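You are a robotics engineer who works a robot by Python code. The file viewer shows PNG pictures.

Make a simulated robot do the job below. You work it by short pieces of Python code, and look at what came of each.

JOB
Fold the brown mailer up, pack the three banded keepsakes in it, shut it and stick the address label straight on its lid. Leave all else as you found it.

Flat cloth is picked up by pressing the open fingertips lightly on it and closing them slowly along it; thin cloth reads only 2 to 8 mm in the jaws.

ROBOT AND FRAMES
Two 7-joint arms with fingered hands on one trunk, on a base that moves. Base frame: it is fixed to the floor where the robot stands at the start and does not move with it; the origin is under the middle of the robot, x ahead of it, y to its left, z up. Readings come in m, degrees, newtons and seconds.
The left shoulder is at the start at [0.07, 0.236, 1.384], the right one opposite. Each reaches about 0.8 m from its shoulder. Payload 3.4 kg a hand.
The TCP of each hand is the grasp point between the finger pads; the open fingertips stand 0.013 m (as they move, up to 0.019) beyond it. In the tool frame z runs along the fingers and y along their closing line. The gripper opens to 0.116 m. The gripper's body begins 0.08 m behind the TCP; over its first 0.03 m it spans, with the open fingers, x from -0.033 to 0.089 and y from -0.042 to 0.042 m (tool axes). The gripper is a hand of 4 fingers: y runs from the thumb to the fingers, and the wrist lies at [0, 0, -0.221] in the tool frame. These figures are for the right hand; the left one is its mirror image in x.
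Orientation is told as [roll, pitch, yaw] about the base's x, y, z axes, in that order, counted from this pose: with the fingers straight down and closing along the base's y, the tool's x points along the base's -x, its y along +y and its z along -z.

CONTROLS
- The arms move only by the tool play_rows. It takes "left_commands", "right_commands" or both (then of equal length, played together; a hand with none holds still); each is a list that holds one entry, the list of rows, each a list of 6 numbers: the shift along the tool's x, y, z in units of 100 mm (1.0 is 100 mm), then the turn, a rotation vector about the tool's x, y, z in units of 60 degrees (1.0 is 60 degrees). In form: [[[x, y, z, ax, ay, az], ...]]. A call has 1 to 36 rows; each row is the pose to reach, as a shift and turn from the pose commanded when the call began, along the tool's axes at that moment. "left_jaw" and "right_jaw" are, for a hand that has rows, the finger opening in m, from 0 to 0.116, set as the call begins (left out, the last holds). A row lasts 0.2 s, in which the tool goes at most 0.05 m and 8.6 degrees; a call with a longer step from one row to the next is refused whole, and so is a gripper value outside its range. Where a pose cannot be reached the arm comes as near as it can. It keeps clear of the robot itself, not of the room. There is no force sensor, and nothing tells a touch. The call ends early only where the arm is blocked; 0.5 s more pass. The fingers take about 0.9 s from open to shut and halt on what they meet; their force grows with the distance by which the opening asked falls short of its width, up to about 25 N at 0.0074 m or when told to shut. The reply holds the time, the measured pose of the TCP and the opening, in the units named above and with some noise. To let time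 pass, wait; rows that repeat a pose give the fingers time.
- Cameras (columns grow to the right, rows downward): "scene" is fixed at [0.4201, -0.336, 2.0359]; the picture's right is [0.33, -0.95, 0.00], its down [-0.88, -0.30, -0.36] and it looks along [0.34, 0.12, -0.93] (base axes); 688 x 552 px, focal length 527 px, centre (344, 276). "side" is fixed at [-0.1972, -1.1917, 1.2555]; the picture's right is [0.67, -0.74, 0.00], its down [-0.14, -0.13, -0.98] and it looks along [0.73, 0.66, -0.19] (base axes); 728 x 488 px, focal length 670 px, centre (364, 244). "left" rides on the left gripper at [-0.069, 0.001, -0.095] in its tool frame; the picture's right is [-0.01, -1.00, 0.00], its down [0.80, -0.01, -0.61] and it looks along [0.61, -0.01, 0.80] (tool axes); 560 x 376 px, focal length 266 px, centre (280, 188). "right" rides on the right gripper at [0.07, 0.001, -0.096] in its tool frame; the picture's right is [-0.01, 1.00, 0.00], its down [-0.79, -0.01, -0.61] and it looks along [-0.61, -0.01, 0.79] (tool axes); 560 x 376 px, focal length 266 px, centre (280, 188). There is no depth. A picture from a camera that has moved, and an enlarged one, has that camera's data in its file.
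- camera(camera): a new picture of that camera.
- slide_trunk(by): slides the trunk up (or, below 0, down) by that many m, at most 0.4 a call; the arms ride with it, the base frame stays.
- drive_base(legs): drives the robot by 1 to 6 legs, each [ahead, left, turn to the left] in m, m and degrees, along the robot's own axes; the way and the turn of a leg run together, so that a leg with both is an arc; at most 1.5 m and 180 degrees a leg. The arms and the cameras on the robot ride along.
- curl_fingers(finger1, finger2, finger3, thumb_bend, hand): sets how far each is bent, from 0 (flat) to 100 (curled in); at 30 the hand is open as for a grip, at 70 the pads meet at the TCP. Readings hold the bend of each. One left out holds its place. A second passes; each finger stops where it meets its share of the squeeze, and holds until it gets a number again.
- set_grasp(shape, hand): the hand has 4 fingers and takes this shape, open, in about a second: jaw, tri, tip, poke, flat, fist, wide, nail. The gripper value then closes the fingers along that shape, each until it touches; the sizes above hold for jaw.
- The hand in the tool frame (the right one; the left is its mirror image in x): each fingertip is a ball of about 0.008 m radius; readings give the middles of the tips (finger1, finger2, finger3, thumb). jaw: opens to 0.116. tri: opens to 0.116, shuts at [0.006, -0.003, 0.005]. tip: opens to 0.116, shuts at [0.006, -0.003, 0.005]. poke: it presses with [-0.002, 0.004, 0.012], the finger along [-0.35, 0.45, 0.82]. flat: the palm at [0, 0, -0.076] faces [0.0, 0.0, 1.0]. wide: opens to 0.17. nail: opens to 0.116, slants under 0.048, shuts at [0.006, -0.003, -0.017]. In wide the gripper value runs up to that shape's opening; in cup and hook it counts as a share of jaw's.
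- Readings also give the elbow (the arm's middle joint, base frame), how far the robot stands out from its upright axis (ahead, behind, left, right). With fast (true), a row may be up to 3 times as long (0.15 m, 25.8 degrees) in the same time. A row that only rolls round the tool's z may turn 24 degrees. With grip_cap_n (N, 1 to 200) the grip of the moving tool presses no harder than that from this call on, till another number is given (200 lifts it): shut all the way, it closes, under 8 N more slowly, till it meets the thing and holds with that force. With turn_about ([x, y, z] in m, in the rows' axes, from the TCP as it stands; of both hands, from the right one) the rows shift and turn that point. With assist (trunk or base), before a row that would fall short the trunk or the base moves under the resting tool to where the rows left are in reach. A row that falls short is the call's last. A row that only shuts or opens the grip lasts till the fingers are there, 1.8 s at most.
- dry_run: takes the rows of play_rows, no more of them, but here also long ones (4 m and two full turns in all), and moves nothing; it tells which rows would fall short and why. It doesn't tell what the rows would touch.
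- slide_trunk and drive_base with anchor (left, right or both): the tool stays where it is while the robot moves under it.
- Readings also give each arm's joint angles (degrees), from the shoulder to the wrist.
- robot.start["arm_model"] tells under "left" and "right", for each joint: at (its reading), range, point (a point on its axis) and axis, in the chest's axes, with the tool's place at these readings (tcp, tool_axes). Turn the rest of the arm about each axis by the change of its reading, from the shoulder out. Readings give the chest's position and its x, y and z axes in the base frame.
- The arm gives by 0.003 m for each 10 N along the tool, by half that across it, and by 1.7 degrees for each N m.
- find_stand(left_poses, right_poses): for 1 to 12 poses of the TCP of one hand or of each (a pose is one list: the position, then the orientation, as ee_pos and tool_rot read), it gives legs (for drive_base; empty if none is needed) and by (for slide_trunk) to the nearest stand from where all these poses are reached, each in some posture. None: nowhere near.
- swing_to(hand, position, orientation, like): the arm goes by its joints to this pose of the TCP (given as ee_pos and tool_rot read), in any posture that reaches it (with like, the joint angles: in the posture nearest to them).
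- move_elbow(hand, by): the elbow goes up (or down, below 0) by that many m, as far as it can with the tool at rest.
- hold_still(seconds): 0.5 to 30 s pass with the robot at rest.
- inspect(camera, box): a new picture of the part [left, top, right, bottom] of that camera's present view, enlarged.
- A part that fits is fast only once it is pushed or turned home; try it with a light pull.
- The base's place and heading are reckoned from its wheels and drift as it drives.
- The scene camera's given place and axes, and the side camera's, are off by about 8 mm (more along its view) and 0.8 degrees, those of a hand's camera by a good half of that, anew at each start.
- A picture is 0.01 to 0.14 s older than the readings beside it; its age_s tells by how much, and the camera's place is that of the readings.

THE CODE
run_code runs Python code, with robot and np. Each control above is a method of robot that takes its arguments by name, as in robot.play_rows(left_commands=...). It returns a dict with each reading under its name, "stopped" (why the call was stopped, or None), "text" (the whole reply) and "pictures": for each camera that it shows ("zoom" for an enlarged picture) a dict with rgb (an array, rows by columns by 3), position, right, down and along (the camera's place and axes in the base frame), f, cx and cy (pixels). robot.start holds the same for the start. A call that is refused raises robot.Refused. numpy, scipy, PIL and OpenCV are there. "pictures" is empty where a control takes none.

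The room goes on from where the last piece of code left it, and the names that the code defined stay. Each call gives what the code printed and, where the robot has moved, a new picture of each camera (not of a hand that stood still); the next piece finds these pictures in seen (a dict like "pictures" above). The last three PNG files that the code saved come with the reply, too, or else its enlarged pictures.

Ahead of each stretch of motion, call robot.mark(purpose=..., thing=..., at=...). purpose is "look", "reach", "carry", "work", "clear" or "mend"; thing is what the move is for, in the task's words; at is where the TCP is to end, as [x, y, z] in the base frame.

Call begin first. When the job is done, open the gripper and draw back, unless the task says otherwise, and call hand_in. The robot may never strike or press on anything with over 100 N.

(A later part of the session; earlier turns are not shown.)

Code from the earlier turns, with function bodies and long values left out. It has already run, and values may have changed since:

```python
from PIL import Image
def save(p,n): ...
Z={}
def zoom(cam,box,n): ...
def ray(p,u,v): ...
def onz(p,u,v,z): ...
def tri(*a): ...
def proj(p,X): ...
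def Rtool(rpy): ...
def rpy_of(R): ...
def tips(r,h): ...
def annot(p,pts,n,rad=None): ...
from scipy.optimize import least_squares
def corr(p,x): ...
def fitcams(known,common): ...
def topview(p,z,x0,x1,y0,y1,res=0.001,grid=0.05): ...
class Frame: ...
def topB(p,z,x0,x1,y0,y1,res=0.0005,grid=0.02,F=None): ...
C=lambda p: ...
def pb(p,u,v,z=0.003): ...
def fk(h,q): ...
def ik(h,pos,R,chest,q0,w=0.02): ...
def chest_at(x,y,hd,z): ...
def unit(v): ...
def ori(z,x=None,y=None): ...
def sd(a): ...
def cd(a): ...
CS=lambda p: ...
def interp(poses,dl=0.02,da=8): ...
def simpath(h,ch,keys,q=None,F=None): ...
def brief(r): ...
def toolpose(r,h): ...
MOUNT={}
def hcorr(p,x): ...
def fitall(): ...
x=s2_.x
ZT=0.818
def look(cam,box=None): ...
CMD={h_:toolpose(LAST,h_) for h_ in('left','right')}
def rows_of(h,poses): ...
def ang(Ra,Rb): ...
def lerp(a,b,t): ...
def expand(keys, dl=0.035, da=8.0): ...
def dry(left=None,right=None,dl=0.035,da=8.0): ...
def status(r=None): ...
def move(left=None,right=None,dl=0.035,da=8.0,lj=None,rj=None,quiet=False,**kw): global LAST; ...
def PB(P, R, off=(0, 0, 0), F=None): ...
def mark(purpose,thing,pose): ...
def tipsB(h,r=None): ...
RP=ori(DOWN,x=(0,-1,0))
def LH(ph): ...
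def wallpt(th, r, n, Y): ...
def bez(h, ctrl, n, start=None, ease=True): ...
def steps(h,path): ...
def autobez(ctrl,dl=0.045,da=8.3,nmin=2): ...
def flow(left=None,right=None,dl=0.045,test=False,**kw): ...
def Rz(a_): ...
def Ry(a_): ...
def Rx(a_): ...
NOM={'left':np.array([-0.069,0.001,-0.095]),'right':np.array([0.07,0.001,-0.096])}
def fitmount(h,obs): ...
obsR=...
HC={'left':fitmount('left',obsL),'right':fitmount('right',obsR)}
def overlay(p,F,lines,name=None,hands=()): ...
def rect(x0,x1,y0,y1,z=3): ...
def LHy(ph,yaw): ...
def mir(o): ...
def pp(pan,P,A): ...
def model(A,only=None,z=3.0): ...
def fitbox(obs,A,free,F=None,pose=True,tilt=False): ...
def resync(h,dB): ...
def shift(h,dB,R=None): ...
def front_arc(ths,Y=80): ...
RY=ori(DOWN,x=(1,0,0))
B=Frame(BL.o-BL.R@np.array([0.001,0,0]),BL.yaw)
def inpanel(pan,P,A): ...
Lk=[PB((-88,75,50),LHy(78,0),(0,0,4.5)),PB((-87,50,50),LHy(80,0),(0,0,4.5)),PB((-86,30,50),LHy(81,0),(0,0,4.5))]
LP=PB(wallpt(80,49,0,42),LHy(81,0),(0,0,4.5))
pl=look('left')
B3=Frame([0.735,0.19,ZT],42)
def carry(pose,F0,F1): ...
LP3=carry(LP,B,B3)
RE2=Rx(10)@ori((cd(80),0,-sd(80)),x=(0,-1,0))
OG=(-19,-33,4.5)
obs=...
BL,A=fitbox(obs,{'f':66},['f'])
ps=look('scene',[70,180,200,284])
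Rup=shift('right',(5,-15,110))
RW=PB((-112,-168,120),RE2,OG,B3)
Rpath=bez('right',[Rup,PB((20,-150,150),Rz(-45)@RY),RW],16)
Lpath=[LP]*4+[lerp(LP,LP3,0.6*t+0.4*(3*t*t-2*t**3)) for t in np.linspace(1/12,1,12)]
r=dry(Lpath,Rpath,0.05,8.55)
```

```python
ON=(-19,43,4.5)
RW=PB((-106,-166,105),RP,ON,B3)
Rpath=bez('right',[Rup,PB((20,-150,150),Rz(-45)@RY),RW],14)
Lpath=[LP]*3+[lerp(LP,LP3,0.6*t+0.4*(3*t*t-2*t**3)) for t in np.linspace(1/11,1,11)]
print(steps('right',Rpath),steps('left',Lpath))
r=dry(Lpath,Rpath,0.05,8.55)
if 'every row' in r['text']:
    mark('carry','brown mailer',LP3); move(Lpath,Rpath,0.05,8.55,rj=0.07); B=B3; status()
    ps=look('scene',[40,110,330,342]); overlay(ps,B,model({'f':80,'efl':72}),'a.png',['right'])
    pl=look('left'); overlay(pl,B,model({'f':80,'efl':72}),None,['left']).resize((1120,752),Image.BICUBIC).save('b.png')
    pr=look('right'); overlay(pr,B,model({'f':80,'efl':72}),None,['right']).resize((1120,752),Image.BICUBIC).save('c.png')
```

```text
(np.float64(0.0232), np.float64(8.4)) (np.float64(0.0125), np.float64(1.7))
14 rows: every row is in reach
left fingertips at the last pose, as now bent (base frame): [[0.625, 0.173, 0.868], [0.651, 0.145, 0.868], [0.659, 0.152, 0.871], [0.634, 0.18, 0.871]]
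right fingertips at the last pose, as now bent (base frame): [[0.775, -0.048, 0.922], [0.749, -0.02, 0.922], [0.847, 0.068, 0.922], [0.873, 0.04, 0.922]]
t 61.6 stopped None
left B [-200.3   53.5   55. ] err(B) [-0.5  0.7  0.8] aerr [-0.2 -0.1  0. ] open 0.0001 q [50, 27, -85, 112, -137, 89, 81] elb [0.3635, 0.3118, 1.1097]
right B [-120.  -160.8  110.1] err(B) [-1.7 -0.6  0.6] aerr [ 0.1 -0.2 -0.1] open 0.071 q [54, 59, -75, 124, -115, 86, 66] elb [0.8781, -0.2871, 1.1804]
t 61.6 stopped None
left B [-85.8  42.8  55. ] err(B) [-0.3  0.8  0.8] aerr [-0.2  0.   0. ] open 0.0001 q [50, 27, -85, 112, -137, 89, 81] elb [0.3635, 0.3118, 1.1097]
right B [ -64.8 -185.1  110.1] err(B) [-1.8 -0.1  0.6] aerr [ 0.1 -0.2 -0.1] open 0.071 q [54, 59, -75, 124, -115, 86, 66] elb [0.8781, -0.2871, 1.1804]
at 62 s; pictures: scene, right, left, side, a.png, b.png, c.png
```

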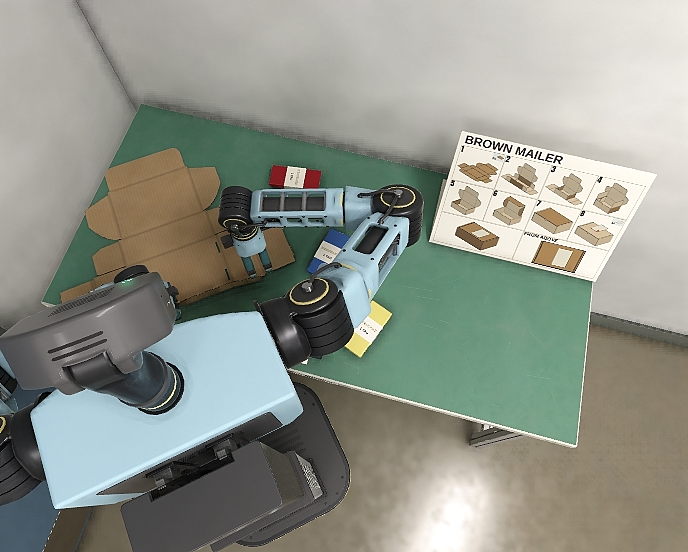

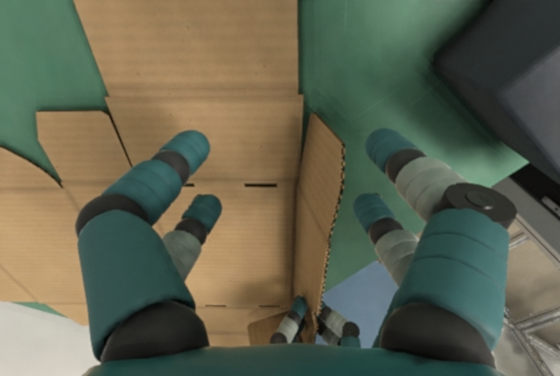

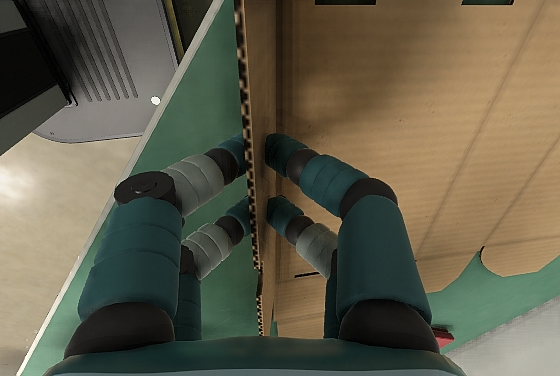

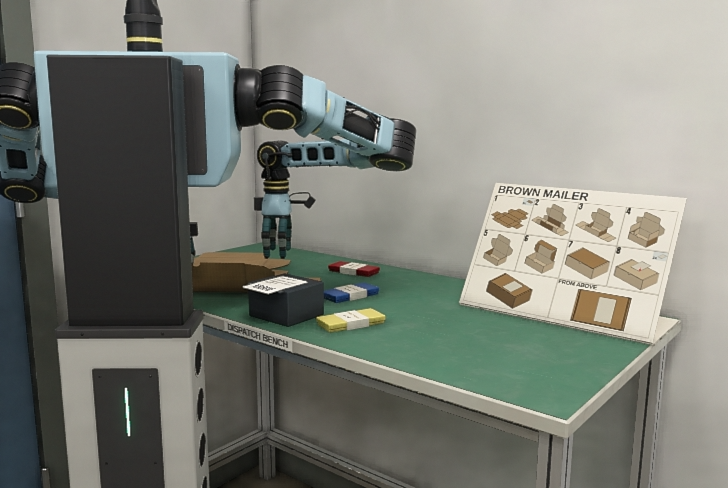

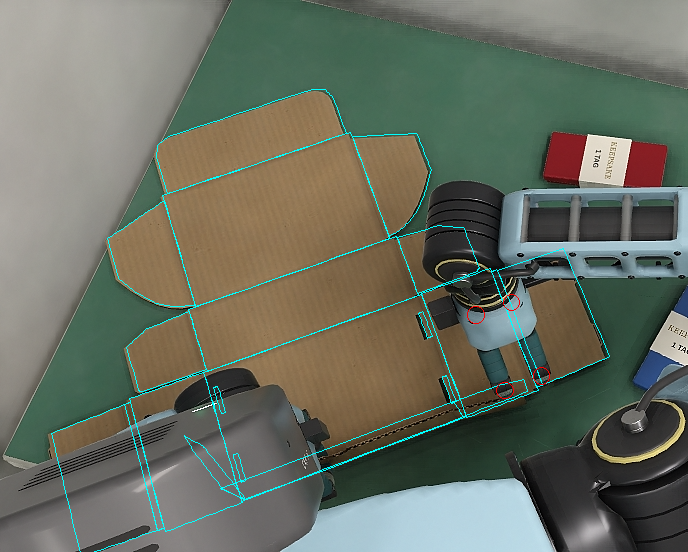

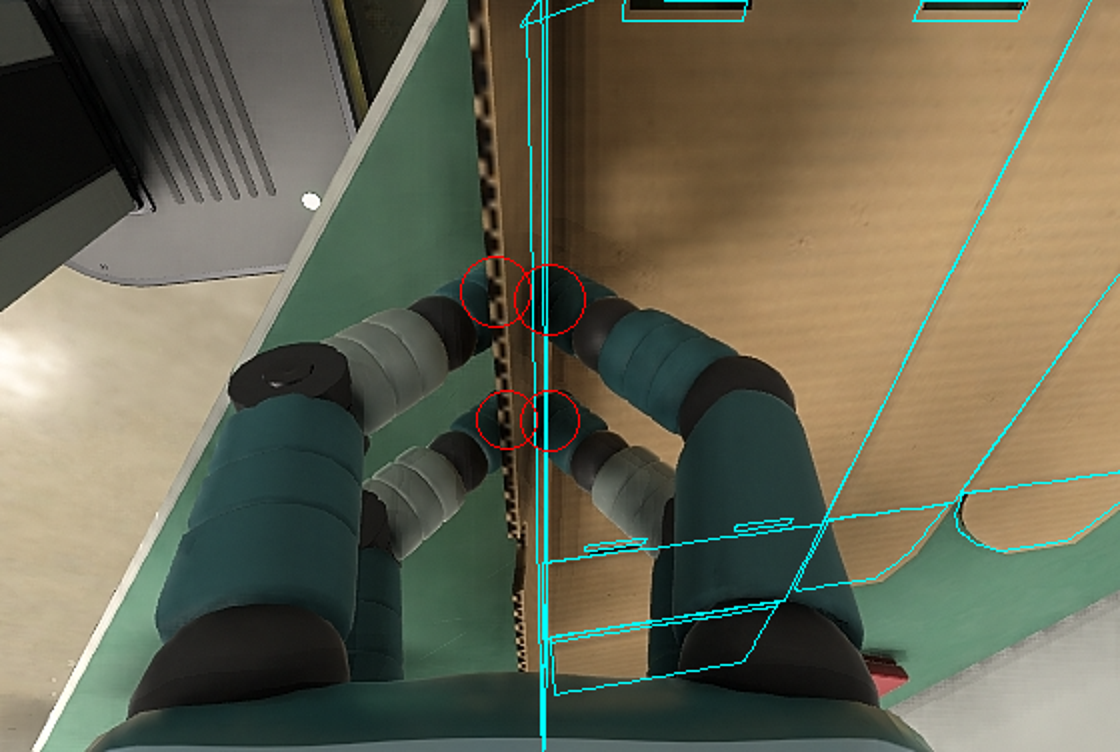

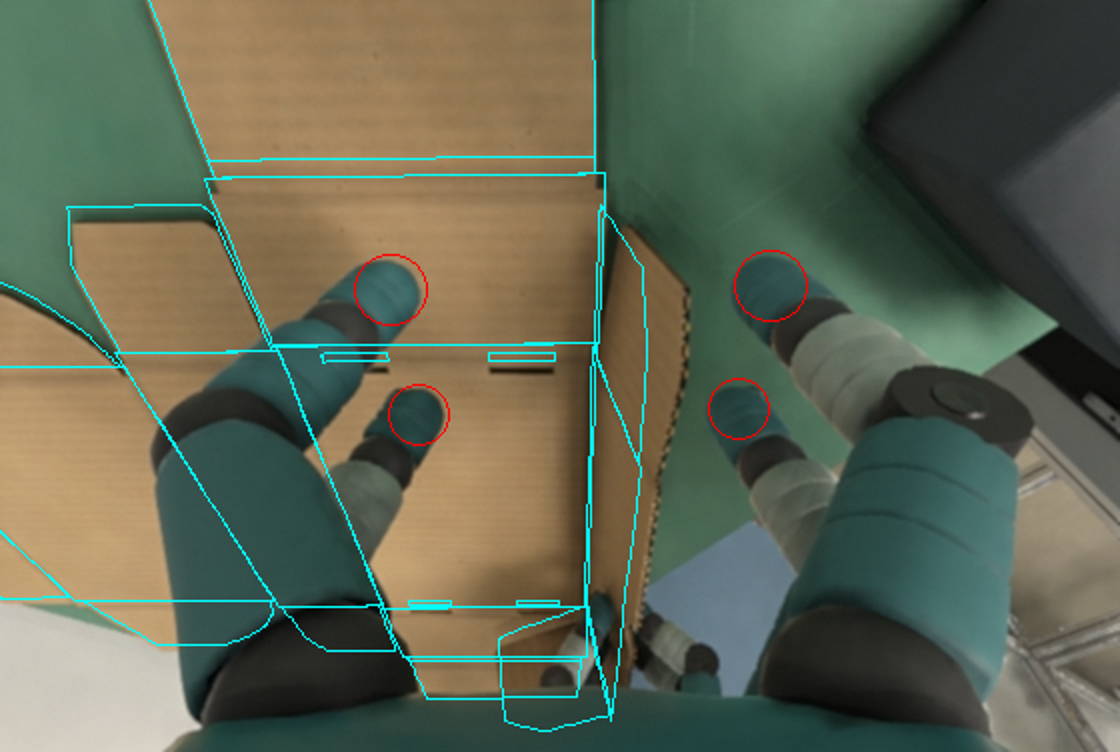

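```python
B=Frame(B.o+B.R@np.array([0,0.0015,0]),B.yaw)
R1=[PB(P,RP,ON) for P in[(-116,-165,85),(-115,-164,57),(-92,-166,56),(-70,-162,56),(-52,-149,57),(-41,-130,58),(-37,-110,58),(-40,-92,58),(-46,-78,58)]]
mark('work','brown mailer',R1[-1]); r=move(right=R1,dl=0.03); print(tipsB('right'))
pr=look('right'); overlay(pr,B,model({'f':77,'efl':72,'efr':142},['f','efr','efl','base']),None,['right']).resize((1120,752),Image.BICUBIC).save('c.png')
```

```text
t 64.1 stopped None
left B [-85.8  41.6  55.5] err(B) [-0.3  1.1  1.3] aerr [-0.2  0.1  0.3] open 0.0001 q [50, 27, -85, 112, -137, 89, 81] elb [0.3635, 0.3118, 1.1097]
right B [ -2.9 -95.6  61.4] err(B) [ 0.1  1.4 -1.1] aerr [-0.  -0.2 -0.1] open 0.07 q [55, 34, -78, 98, -120, 86, 65] elb [0.8593, -0.1783, 1.1381]
[[ -45.7 -114.7   56.2]
 [ -44.   -76.4   56.6]
 [  40.1  -77.2   56.8]
 [  40.2 -114.2   55.3]]
at 64 s; pictures: scene, right, side, c.png
```

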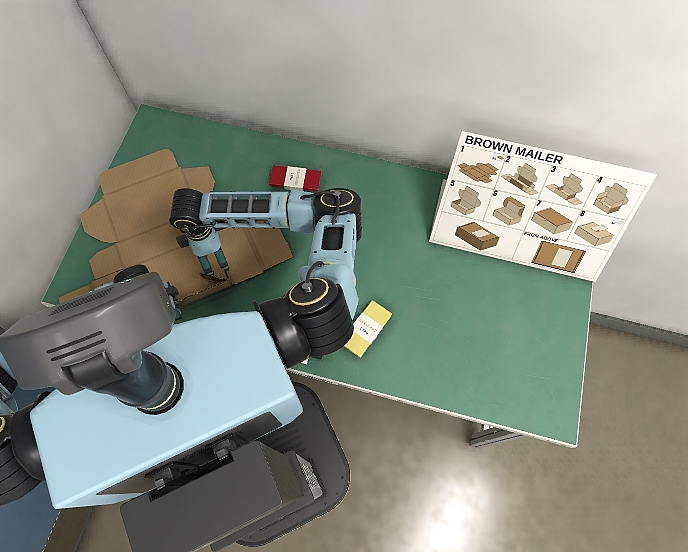

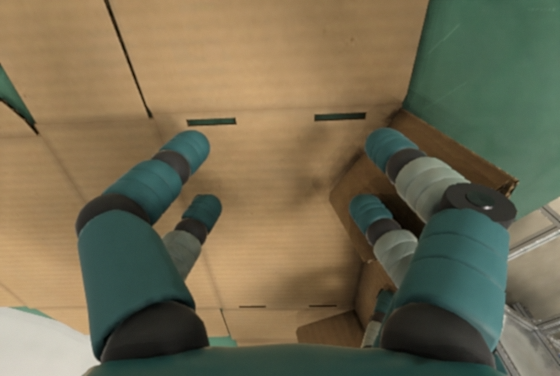

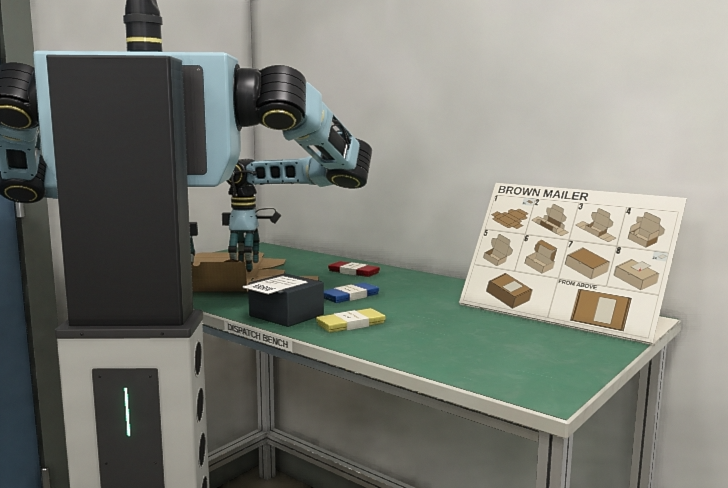

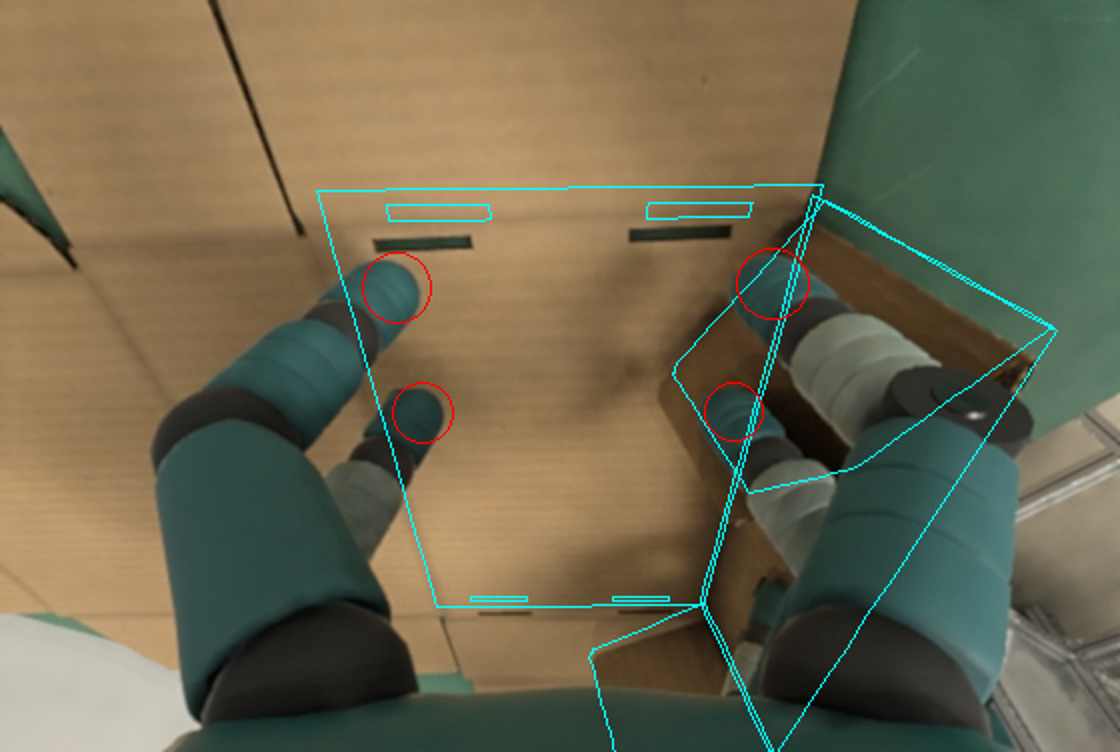

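```python
pr0=robot.camera(camera='right')['pictures']['right']
ps=look('scene',[50,130,310,338]); save(ps,'a.png'); pl=look('left'); Image.fromarray(pl['rgb']).resize((1120,752),Image.BICUBIC).save('b.png')
```

```text
at 64 s; pictures: a.png, b.png
```

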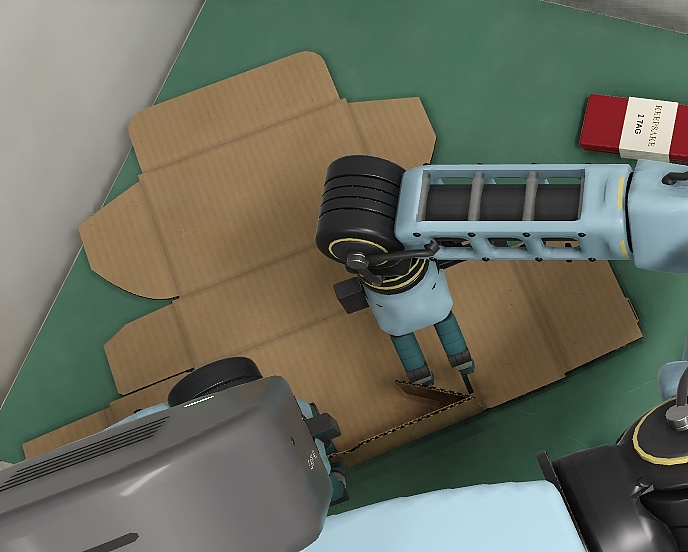

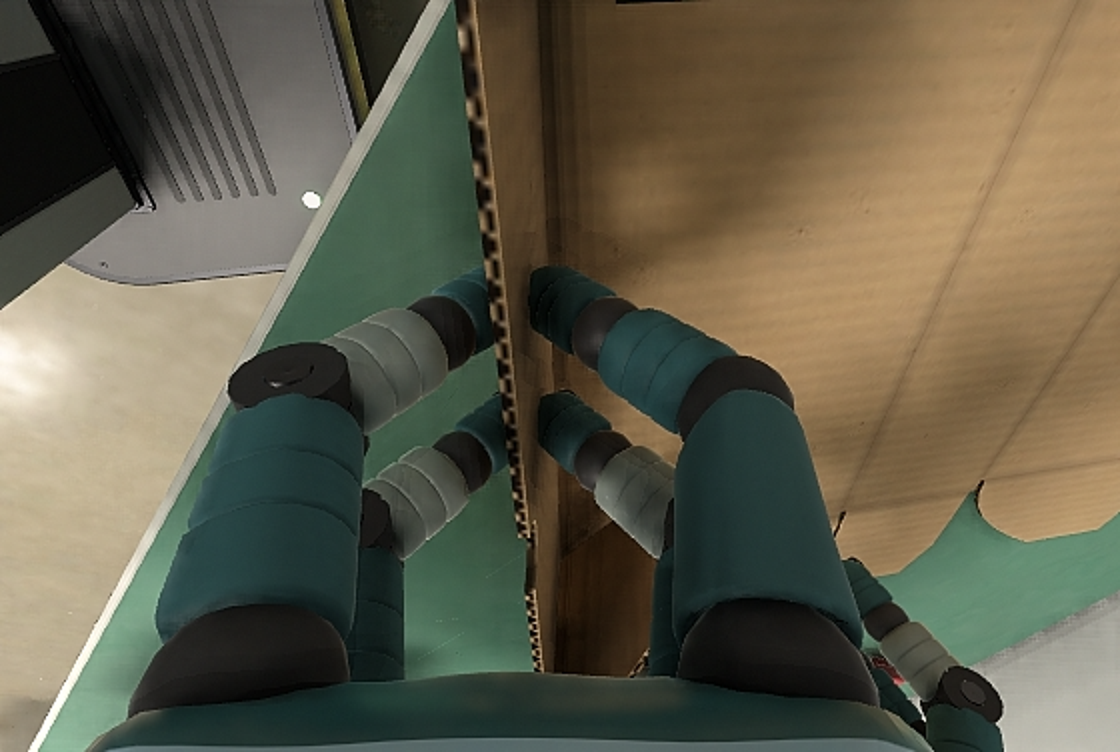

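```python
obs2=[(ps,'dr',(272.8,-177.3),(420,97)),(ps,'dr',(220.8,-177.3),(436,137)),(ps,'dl',(272.8,177.3),(79,226)),(ps,'dl',(220.8,177.3),(93,270)),(ps,'lid',(303.5,-108.3),(346,98)),(ps,'lid',(303.5,108.3),(140,175)),(ps,'ir',(-70.4,-280.8),(643,336)),(ps,'or',(-77.4,-198),(566,376)),(ps,'ebl',(136.5,187.5),(104,345)),(ps,'il',(70.4,280.8),(23,444)),(ps,'f',(-155,-116.2,1.5),(473,396)),(ps,'efr',(-136.5,-187.5,1.5),(396,382))]
BS,A2=fitbox(obs2,{'f':77,'efr':135},['f','efr'])
robs=[(pr0,BS,(56.1,-112.2),(374/2,245/2)),(pr0,BS,(24.4,-112.2),(472/2,242/2)),(pr0,BS,(-24.4,-112.2),(630/2,235/2)),(pr0,BS,(-56.1,-112.2),(731/2,231/2)),(pr0,BS,(56.1,112.2),(479/2,613/2)),(pr0,BS,(24.4,112.2),(531/2,612/2)),(pr0,BS,(-24.4,112.2),(618/2,611/2)),(pr0,BS,(78,-116.2),(302/2,235/2)),(pr0,BS,(156,-108.3),(76/2,267/2)),(pr0,BS,(78,116.2),(442/2,619/2))]
B0=Frame([x[27],x[28],ZT],np.degrees(x[29]))
robs0=[(Z['rf0'],B0,(56.1,-112.2),(72,147.5)),(Z['rf0'],B0,(24.4,-112.2),(367,141.5)),(Z['rf1'],B0,(-24.4,-112.2),(106,132)),(Z['rf1'],B0,(-56.1,-112.2),(407,126)),(Z['rf2'],B0,(56.1,112.2),(65,182.5)),(Z['rf2'],B0,(24.4,112.2),(189,182)),(Z['rf2'],B0,(-24.4,112.2),(384,181)),(Z['rf2'],B0,(-56.1,112.2),(508,180.5))]
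def res(xx):
    hc=xx[:6]; r=list(hc[:3]/[0.005,0.005,0.009])+list(hc[3:]/np.radians(0.5))+list(xx[6:]/0.0018)
    for p,k,uv,ft in obsR:
        q=dict(p); q['position']=NOM['right']; q['right'],q['down'],q['along']=MOUNT['right'][1].T; q=hcorr(q,hc)
        r+=list((proj(q,ft[k])-uv)/p['f']*0.12/0.0007)
    for j,ob in enumerate((robs0,robs)):
        for p,F,P,uv in ob:
            q=hcorr(p,hc); X=F.w([P[0]/1000,P[1]/1000,0.003])+xx[6+3*j:9+3*j]; r+=list((proj(q,X)-uv)/p['f']*np.linalg.norm(X-q['position'])/0.0007)
    return r
s=least_squares(res,np.r_[HC['right'],np.zeros(6)]); print(s.x,s.fun.round(1)); HC['right']=s.x[:6]
B=BS; print(B.o,B.yaw); print(tipsB('right'),tipsB('left')); print(inpanel('efr',tipsB('right')[1],A2))
```

```text
pose shift [-0.1  5.9  2.1] {'f': np.float64(79.2), 'efr': np.float64(144.6)} res [ 0.2 -0.3  1.7 -0.3 -1.8 -0.8 -2.  -1.5 -0.  -0.6 -2.3 -0.3  1.7  1.6  0.6  1.5 -0.3  0.4 -0.2  0.3  1.3 -1.2  1.7  0.4]
[-0.0033 -0.0027 -0.0087 -0.0027 -0.005  -0.0015  0.0001  0.0007  0.0023  0.0006  0.0017  0.0026] [-0.7 -0.5 -1.  -0.3 -0.6 -0.2  0.1  0.4  1.3  0.3  0.9  1.4  0.4 -0.6 -1.1  0.3  0.2 -0.9  1.1  0.3  0.2 -0.5 -0.8  0.6  0.5  1.  -1.   1.1 -0.   0.1  0.
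  0.1  0.1  0.2  0.1  0.2 -0.6 -0.1  0.  -0.2 -0.3 -0.2  0.8 -0.3  0.2 -0.1  0.8 -0.9 -0.4 -0.9  0.5 -1.2 -1.7  0.6  1.2  0.5 -0.  -0.2  0.1  0.4  0.8  1.7
 -1.3 -0.9]
[0.73   0.1954 0.818 ] 44.132132943272374
[[ -50.1 -118.8   56.2]
 [ -46.9  -80.6   56.6]
 [  37.1  -84.5   56.8]
 [  35.8 -121.5   55.3]] [[-91.4  58.5  49.8]
 [-90.9  20.   51.6]
 [-79.2  19.9  53.6]
 [-79.5  57.3  51.3]]
[-124.9239 -167.9247   -9.8136]
at 64 s; pictures: none, as the robot has not moved
```

```python
def about(pose,axis_pt,R,F=None):
    F=F or B; c_=F.w(np.array(axis_pt)/1000); Rw=F.R@R@F.R.T; return (c_+Rw@(pose[0]-c_),Rw@pose[1])
def RH(ph): return ori((0,cd(ph),-sd(ph)),x=(1,0,0))
OR=(0,33,4.5)
LP3=CMD['left']
RW=PB((118,-215,85),RH(64),OR)
Rpath=bez('right',[shift('right',(15,-25,90)),PB((80,-170,150),Rz(-40)@RH(80)),RW],15)
Lpath=[LP3]*6+[about(LP3,(0,119.3,0),Rx(-10*(3*t*t-2*t**3))) for t in np.linspace(1/9,1,9)]
print(steps('right',Rpath)); r=dry(Lpath,Rpath,0.05,8.55)
class Tilt(Frame):
    def __init__(s,F,pt,R):
        s.yaw=F.yaw; c_=np.array(pt)/1000; s.R=F.R@R; s.o=F.w(c_-R@c_)
if 'every row' in r['text']:
    mark('reach','brown mailer',RW); move(Lpath,Rpath,0.05,8.55,rj=0.05); BT=Tilt(B,(0,119.3,0),Rx(-10)); A={'f':79,'efl':72,'efr':72,'ol':10,'ebl':10,'dl':10}
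    overlay(look('scene',[40,110,330,342]),BT,model(A),'a.png',['right'])
    pd=look('side',[185,205,365,326]); overlay(pd,BT,model(A),'b.png',['right'])
    pr=look('right'); overlay(pr,BT,model(A),None,['right']).resize((1120,752),Image.BICUBIC).save('c.png')
```

```text
(np.float64(0.0147), np.float64(9.7))
20 rows: every row is in reach
left fingertips at the last pose, as now bent (base frame): [[0.619, 0.18, 0.878], [0.644, 0.152, 0.886], [0.653, 0.161, 0.887], [0.628, 0.187, 0.88]]
right fingertips at the last pose, as now bent (base frame): [[0.984, 0.129, 0.898], [0.955, 0.104, 0.9], [0.902, 0.159, 0.936], [0.93, 0.185, 0.936]]
t 68.8 stopped None
left B [-84.7  49.5  69.1] err(B) [-0.6  1.1  1.6] aerr [ 0.2 -0.1 -0. ] open 0.0001 q [47, 36, -81, 119, -135, 79, 78] elb [0.3182, 0.3281, 1.1158]
right B [ 117.  -187.4  103.6] err(B) [-1.  -0.   0.1] aerr [ 0.1 -0.  -0.1] open 0.0498 q [60, 40, -68, 68, -87, 73, -70] elb [0.8768, -0.1987, 1.1683]
at 69 s; pictures: scene, right, left, side, a.png, b.png, c.png
```

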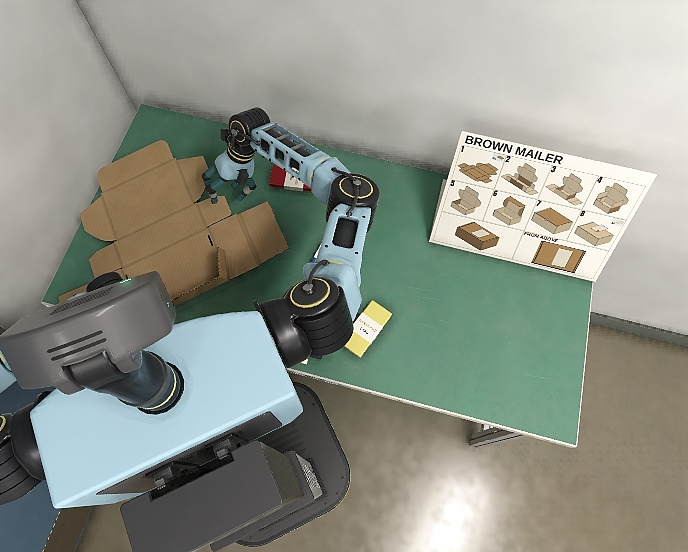

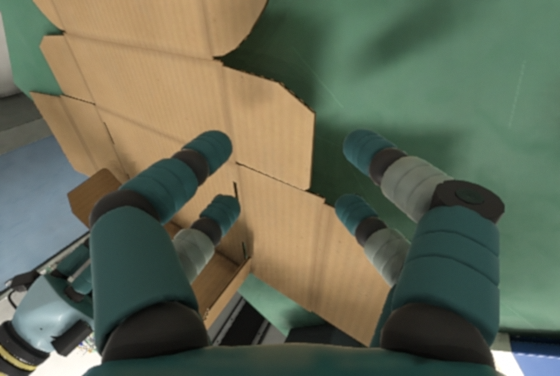

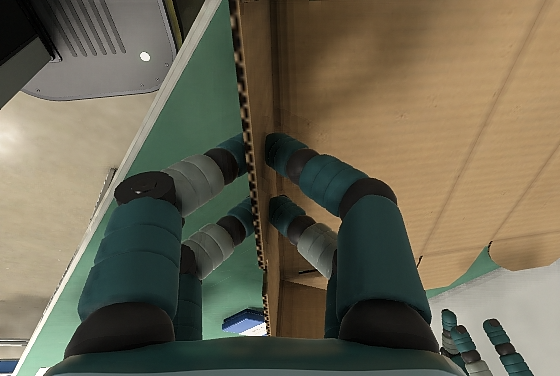

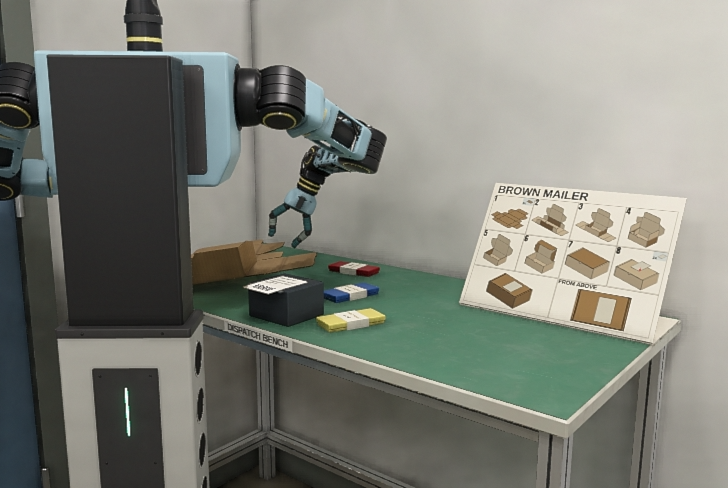

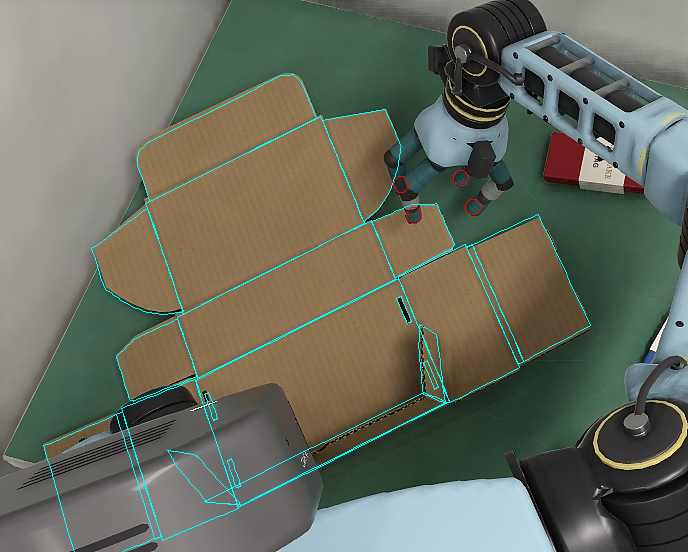

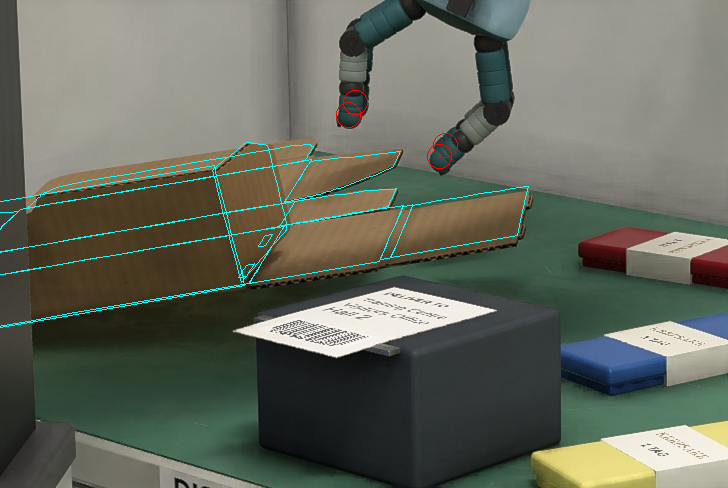

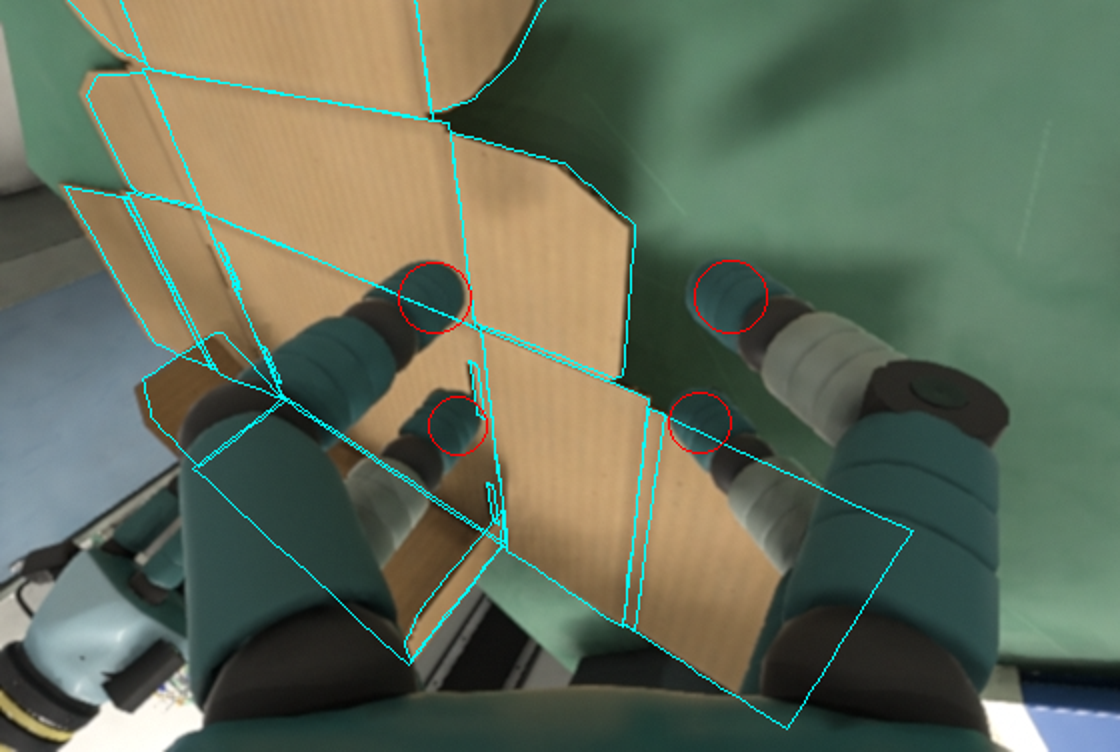

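```python
def sidept(th,r,n,X,h=116.2,s_=-1): return (X,s_*(h+r*cd(th)+n*sd(th)),1.5+r*sd(th)-n*cd(th))
def hookn(ph,th,depth):
    a_=max(0,ph-19-th); return 1.5+8.5/cd(a_)+depth*np.tan(np.radians(a_)) if a_>0 else 9.5
R1=[PB(sidept(0,88,-5,116),RH(54),OR,BT),PB(sidept(0,84,19,116),RH(54),OR,BT),PB(sidept(0,64,19,116),RH(54),OR,BT)]
for th in [8,20,34,48,62,76,90,104,118,130,138,143]:
    ph=float(np.interp(th,[10,60,100],[54,70,78])); r_=float(np.interp(th,[0,60],[63,52]))
    R1.append(PB(sidept(th,r_,hookn(ph,th,71.3-r_),116),RH(ph),OR,BT))
r=dry(None,R1,0.025)
if 'every row' in r['text']:
    mark('work','brown mailer',R1[-1]); move(right=R1,dl=0.025); A['ebr']=143
    overlay(look('scene',[40,110,330,342]),BT,model(A),'a.png',['right'])
    pr=look('right'); overlay(pr,BT,model(A),None,['right']).resize((1120,752),Image.BICUBIC).save('c.png')
```

```text
16 rows: every row is in reach
right fingertips at the last pose, as now bent (base frame): [[0.876, 0.238, 0.893], [0.848, 0.212, 0.893], [0.802, 0.259, 0.894], [0.83, 0.286, 0.895]]
t 73.3 stopped None
left B [-84.8  49.1  66.6] err(B) [-0.8  0.7 -0.9] aerr [ 0.1 -0.3 -0. ] open 0.0001 q [47, 36, -81, 119, -136, 79, 78] elb [0.3182, 0.3267, 1.1139]
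right B [115.6 -38.2  79.6] err(B) [-0.4 -0.6 -0.5] aerr [-0.1  0.  -0.1] open 0.0498 q [69, 9, -83, 54, -107, 79, -44] elb [0.8161, -0.0567, 1.1802]
at 73 s; pictures: scene, right, side, a.png, c.png
```

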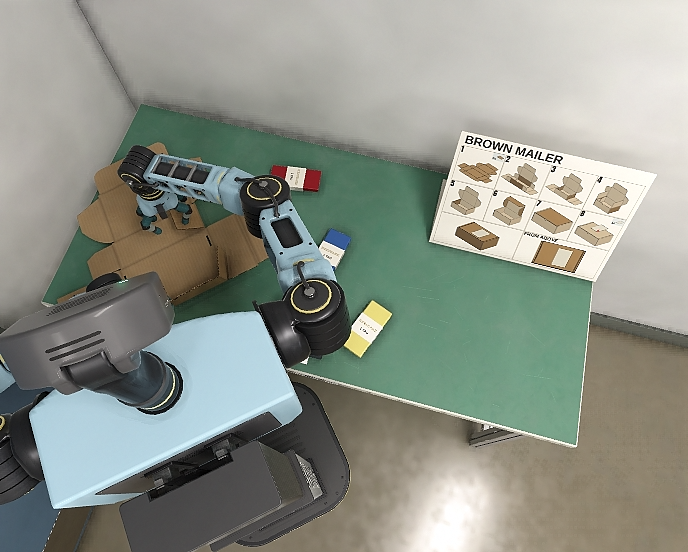

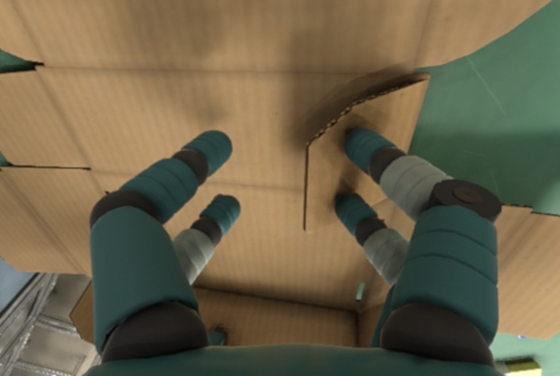

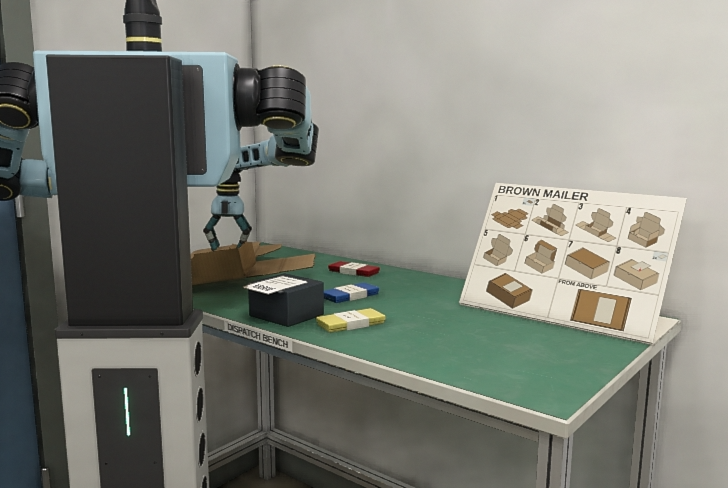

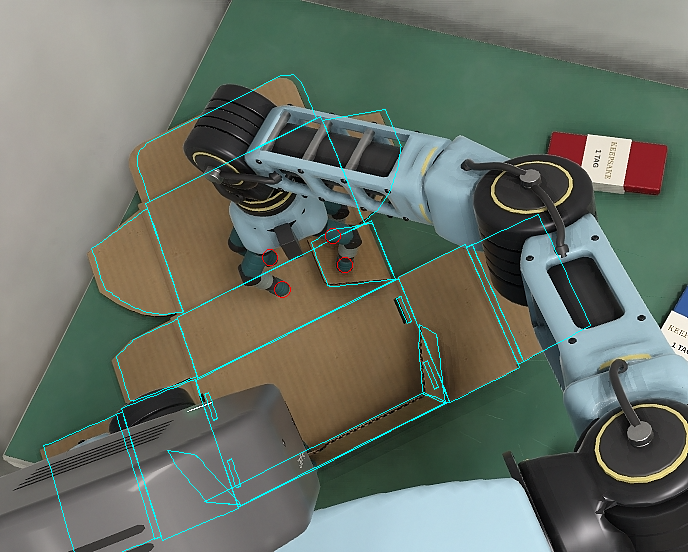

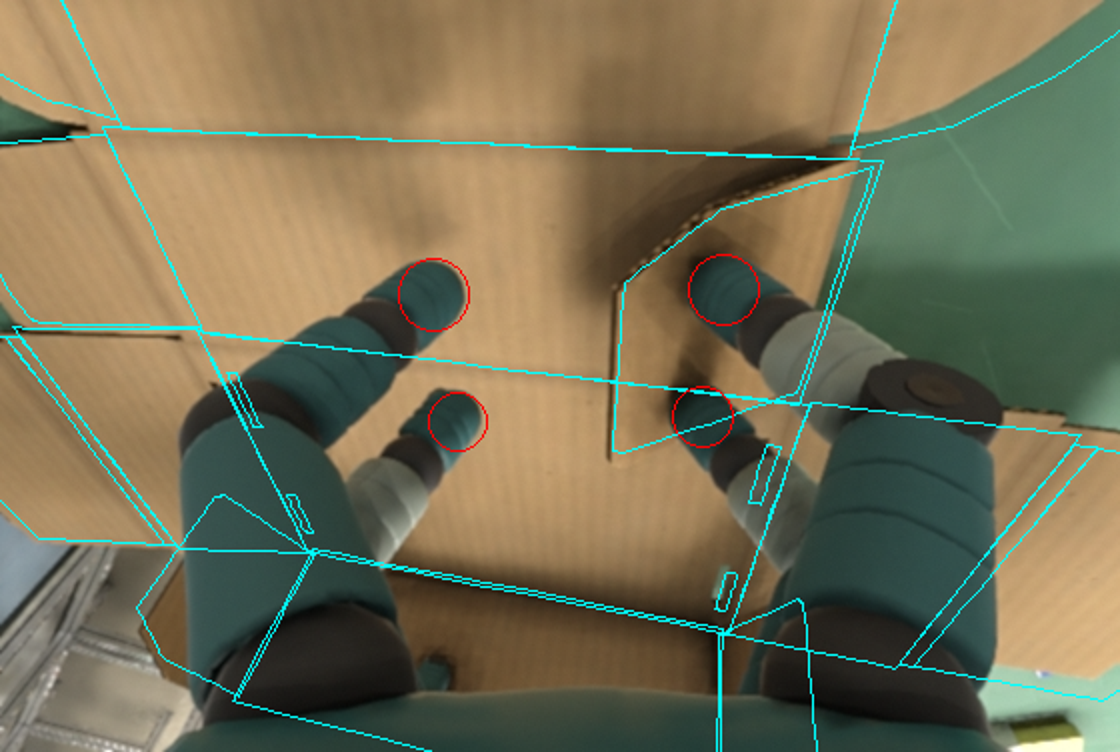

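```python
def fittilt(obs,A,free,F,pt,R):
    def mk(x):
        G=Frame(F.o+F.R@np.array([x[0],x[1],0])/1000,F.yaw+x[2]); A2=dict(A); A2.update({k:x[4+j] for j,k in enumerate(free)}); return G,Tilt(G,pt,Rx(x[3])@R),A2
    def res(x):
        G,GT,A2=mk(x); r=list(x[:3]*0.01)+[x[3]*0.7]
        for p,pan,P,uv in obs:
            X=GT.w(pp(pan,P,A2)/1000); r+=list((proj(p,X)-uv)/p['f']*np.linalg.norm(X-p['position'])*1000)
        return r
    s=least_squares(res,np.r_[0,0,0,0,[A.get(k,0) for k in free]]); G,GT,A2=mk(s.x)
    print('shift',s.x[:4].round(1),{k:round(A2[k],1) for k in free},'res',s.fun[4:].round(1)); return G,GT,A2
ps=look('scene',[40,110,330,342])
obs=[(pr,'b',(154.8,-116.2),(862/2,148/2)),(pr,'b',(156,108.3),(88/2,130/2)),(pr,'ebl',(78,116.2),(181/2,338/2)),(pr,'ebr',(136.5,-187.5,1.5),(616/2,288/2)),(pr,'ebr',(83,-187.5,1.5),(611/2,458/2)),(pr,'or',(77.4,-198),(1065/2,412/2)),(ps,'dl',(272.8,177.3),(88,253)),(ps,'lid',(303.5,108.3),(139,207)),(ps,'base',(40.2,-112.2),(401,310)),(ps,'dr',(272.8,-177.3),(378,110))]
B,BT,A=fittilt(obs,A,['ebr'],B,(0,119.3,0),Rx(-10)); print(B.o,B.yaw,B.w([0.37,0.098,0]))
def flappt(al,ga,rho,n,X=0,s_='r'):
    sg_=-1 if s_=='r' else 1
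    return pp('i'+s_,(X,sg_*(204.5+rho),1.5-n),{'o'+s_:al,'s'+s_:ga/2,'i'+s_:ga/2})
Rk=[PB((116,-125,95),RH(74),OR,BT),PB((60,-230,150),RH(64),OR,BT),PB((0,-305,90),RH(56),OR,BT),PB((0,-301,-18),RH(54),OR,BT)]
R1=[PB((0,-274,-18),RH(54),OR,BT)]
for al,ga,rho in[(5,5,68),(12,12,66),(20,20,62),(29,27,56),(38,33,49),(47,38,42),(56,43,36),(64,47,32),(71,50,30)]:
    th=al+ga; ph=float(np.interp(th,[10,60,110],[54,68,78])); R1.append(PB(flappt(al,ga,rho,hookn(ph,th,76.3-rho)),RH(ph),OR,BT))
pre=autobez({'right':Rk},0.04)
print([(BT.l(p_+R_@np.array([0,0.033,0.0045]))*1000).round(0).tolist() for p_,R_ in pre['right']])
r=dry(None,pre['right']+R1,0.04)
```

```text
shift [1.3 4.6 0.9 0.6] {'ebr': np.float64(137.6)} res [-2.  -0.7  5.5 -2.   4.3 -4.   0.4 -0.5 -0.1  0.1 -0.4  2.3 -5.  -0.4 -1.4 -0.  -1.8  0.4 -0.3  1.5]
[0.7277 0.1997 0.818 ] 45.02333488633388 [0.9199 0.5307 0.818 ]
[[113.0, -98.0, 55.0], [108.0, -116.0, 71.0], [99.0, -140.0, 87.0], [85.0, -170.0, 99.0], [68.0, -202.0, 104.0], [49.0, -233.0, 101.0], [31.0, -261.0, 87.0], [17.0, -281.0, 65.0], [7.0, -294.0, 37.0], [1.0, -300.0, 8.0], [-0.0, -301.0, -18.0]]
21 rows: every row is in reach
right fingertips at the last pose, as now bent (base frame): [[0.822, 0.131, 0.971], [0.795, 0.105, 0.971], [0.748, 0.151, 0.974], [0.775, 0.178, 0.975]]
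at 73 s; pictures: scene, side, 186_zoom.png
```

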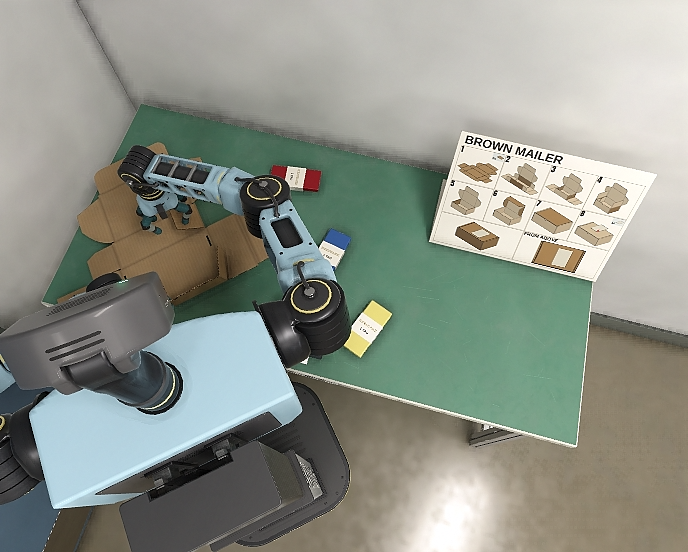

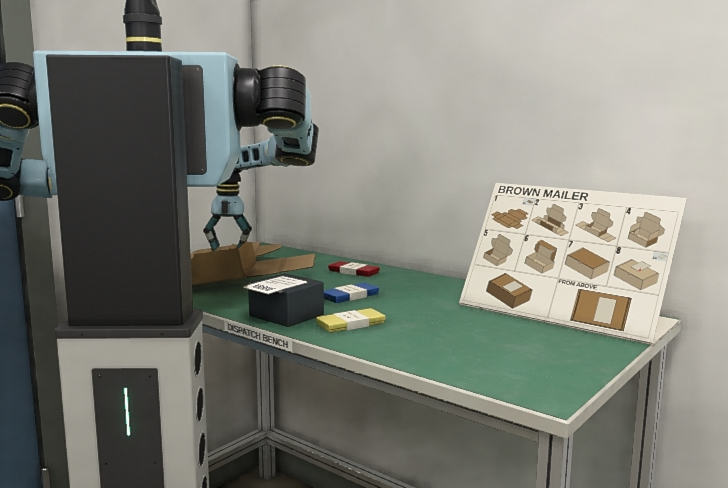

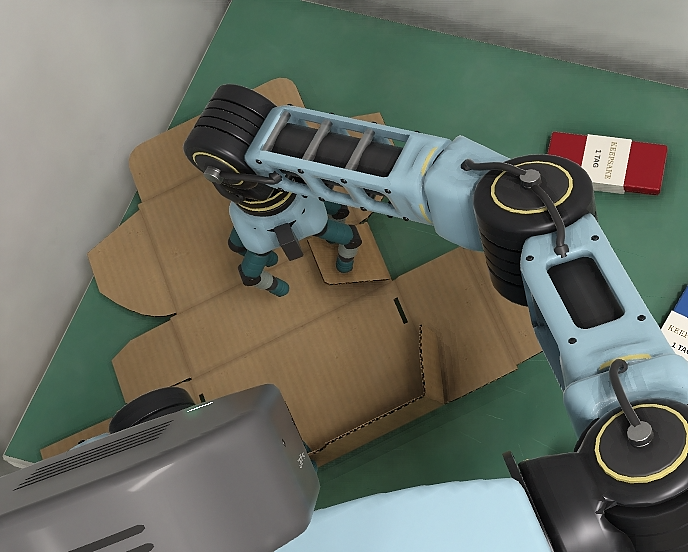

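```python
P0=PB(sidept(143,52,9.5,116),RH(78),OR,BT); print((BT.l(P0[0])-BT.l(CMD['right'][0]))*1000)
mark('work','brown mailer',R1[-1]); move(right=[P0]+pre['right']+R1,dl=0.045)
A.update({'ebr':70,'or':71,'sr':25,'ir':25})
overlay(look('scene',[40,110,330,342]),BT,model(A),'a.png',['right'])
pd=look('side',[185,180,365,301]); overlay(pd,BT,model(A,['or','sr','ir','f','efr','ebr']),'b.png',['right'])
pr=look('right'); overlay(pr,BT,model(A,['or','sr','ir','f','efr','ebr']),None,['right']).resize((1120,752),Image.BICUBIC).save('c.png')
```

```text
[ 2.0049  5.7456 -0.8014]
t 78.5 stopped None
left B [-85.4  45.3  67. ] err(B) [-0.7  0.2 -0.5] aerr [-0.2 -0.  -0.1] open 0.0001 q [47, 37, -81, 119, -135, 79, 78] elb [0.3157, 0.3302, 1.1153]
right B [ -1.7 -83.1 160.6] err(B) [-1.7 -0.8  1.4] aerr [ 0.1  0.2 -0.3] open 0.0493 q [69, 34, -79, 103, -106, 91, -23] elb [0.8785, -0.1595, 1.194]
at 78 s; pictures: scene, right, side, a.png, b.png, c.png
```

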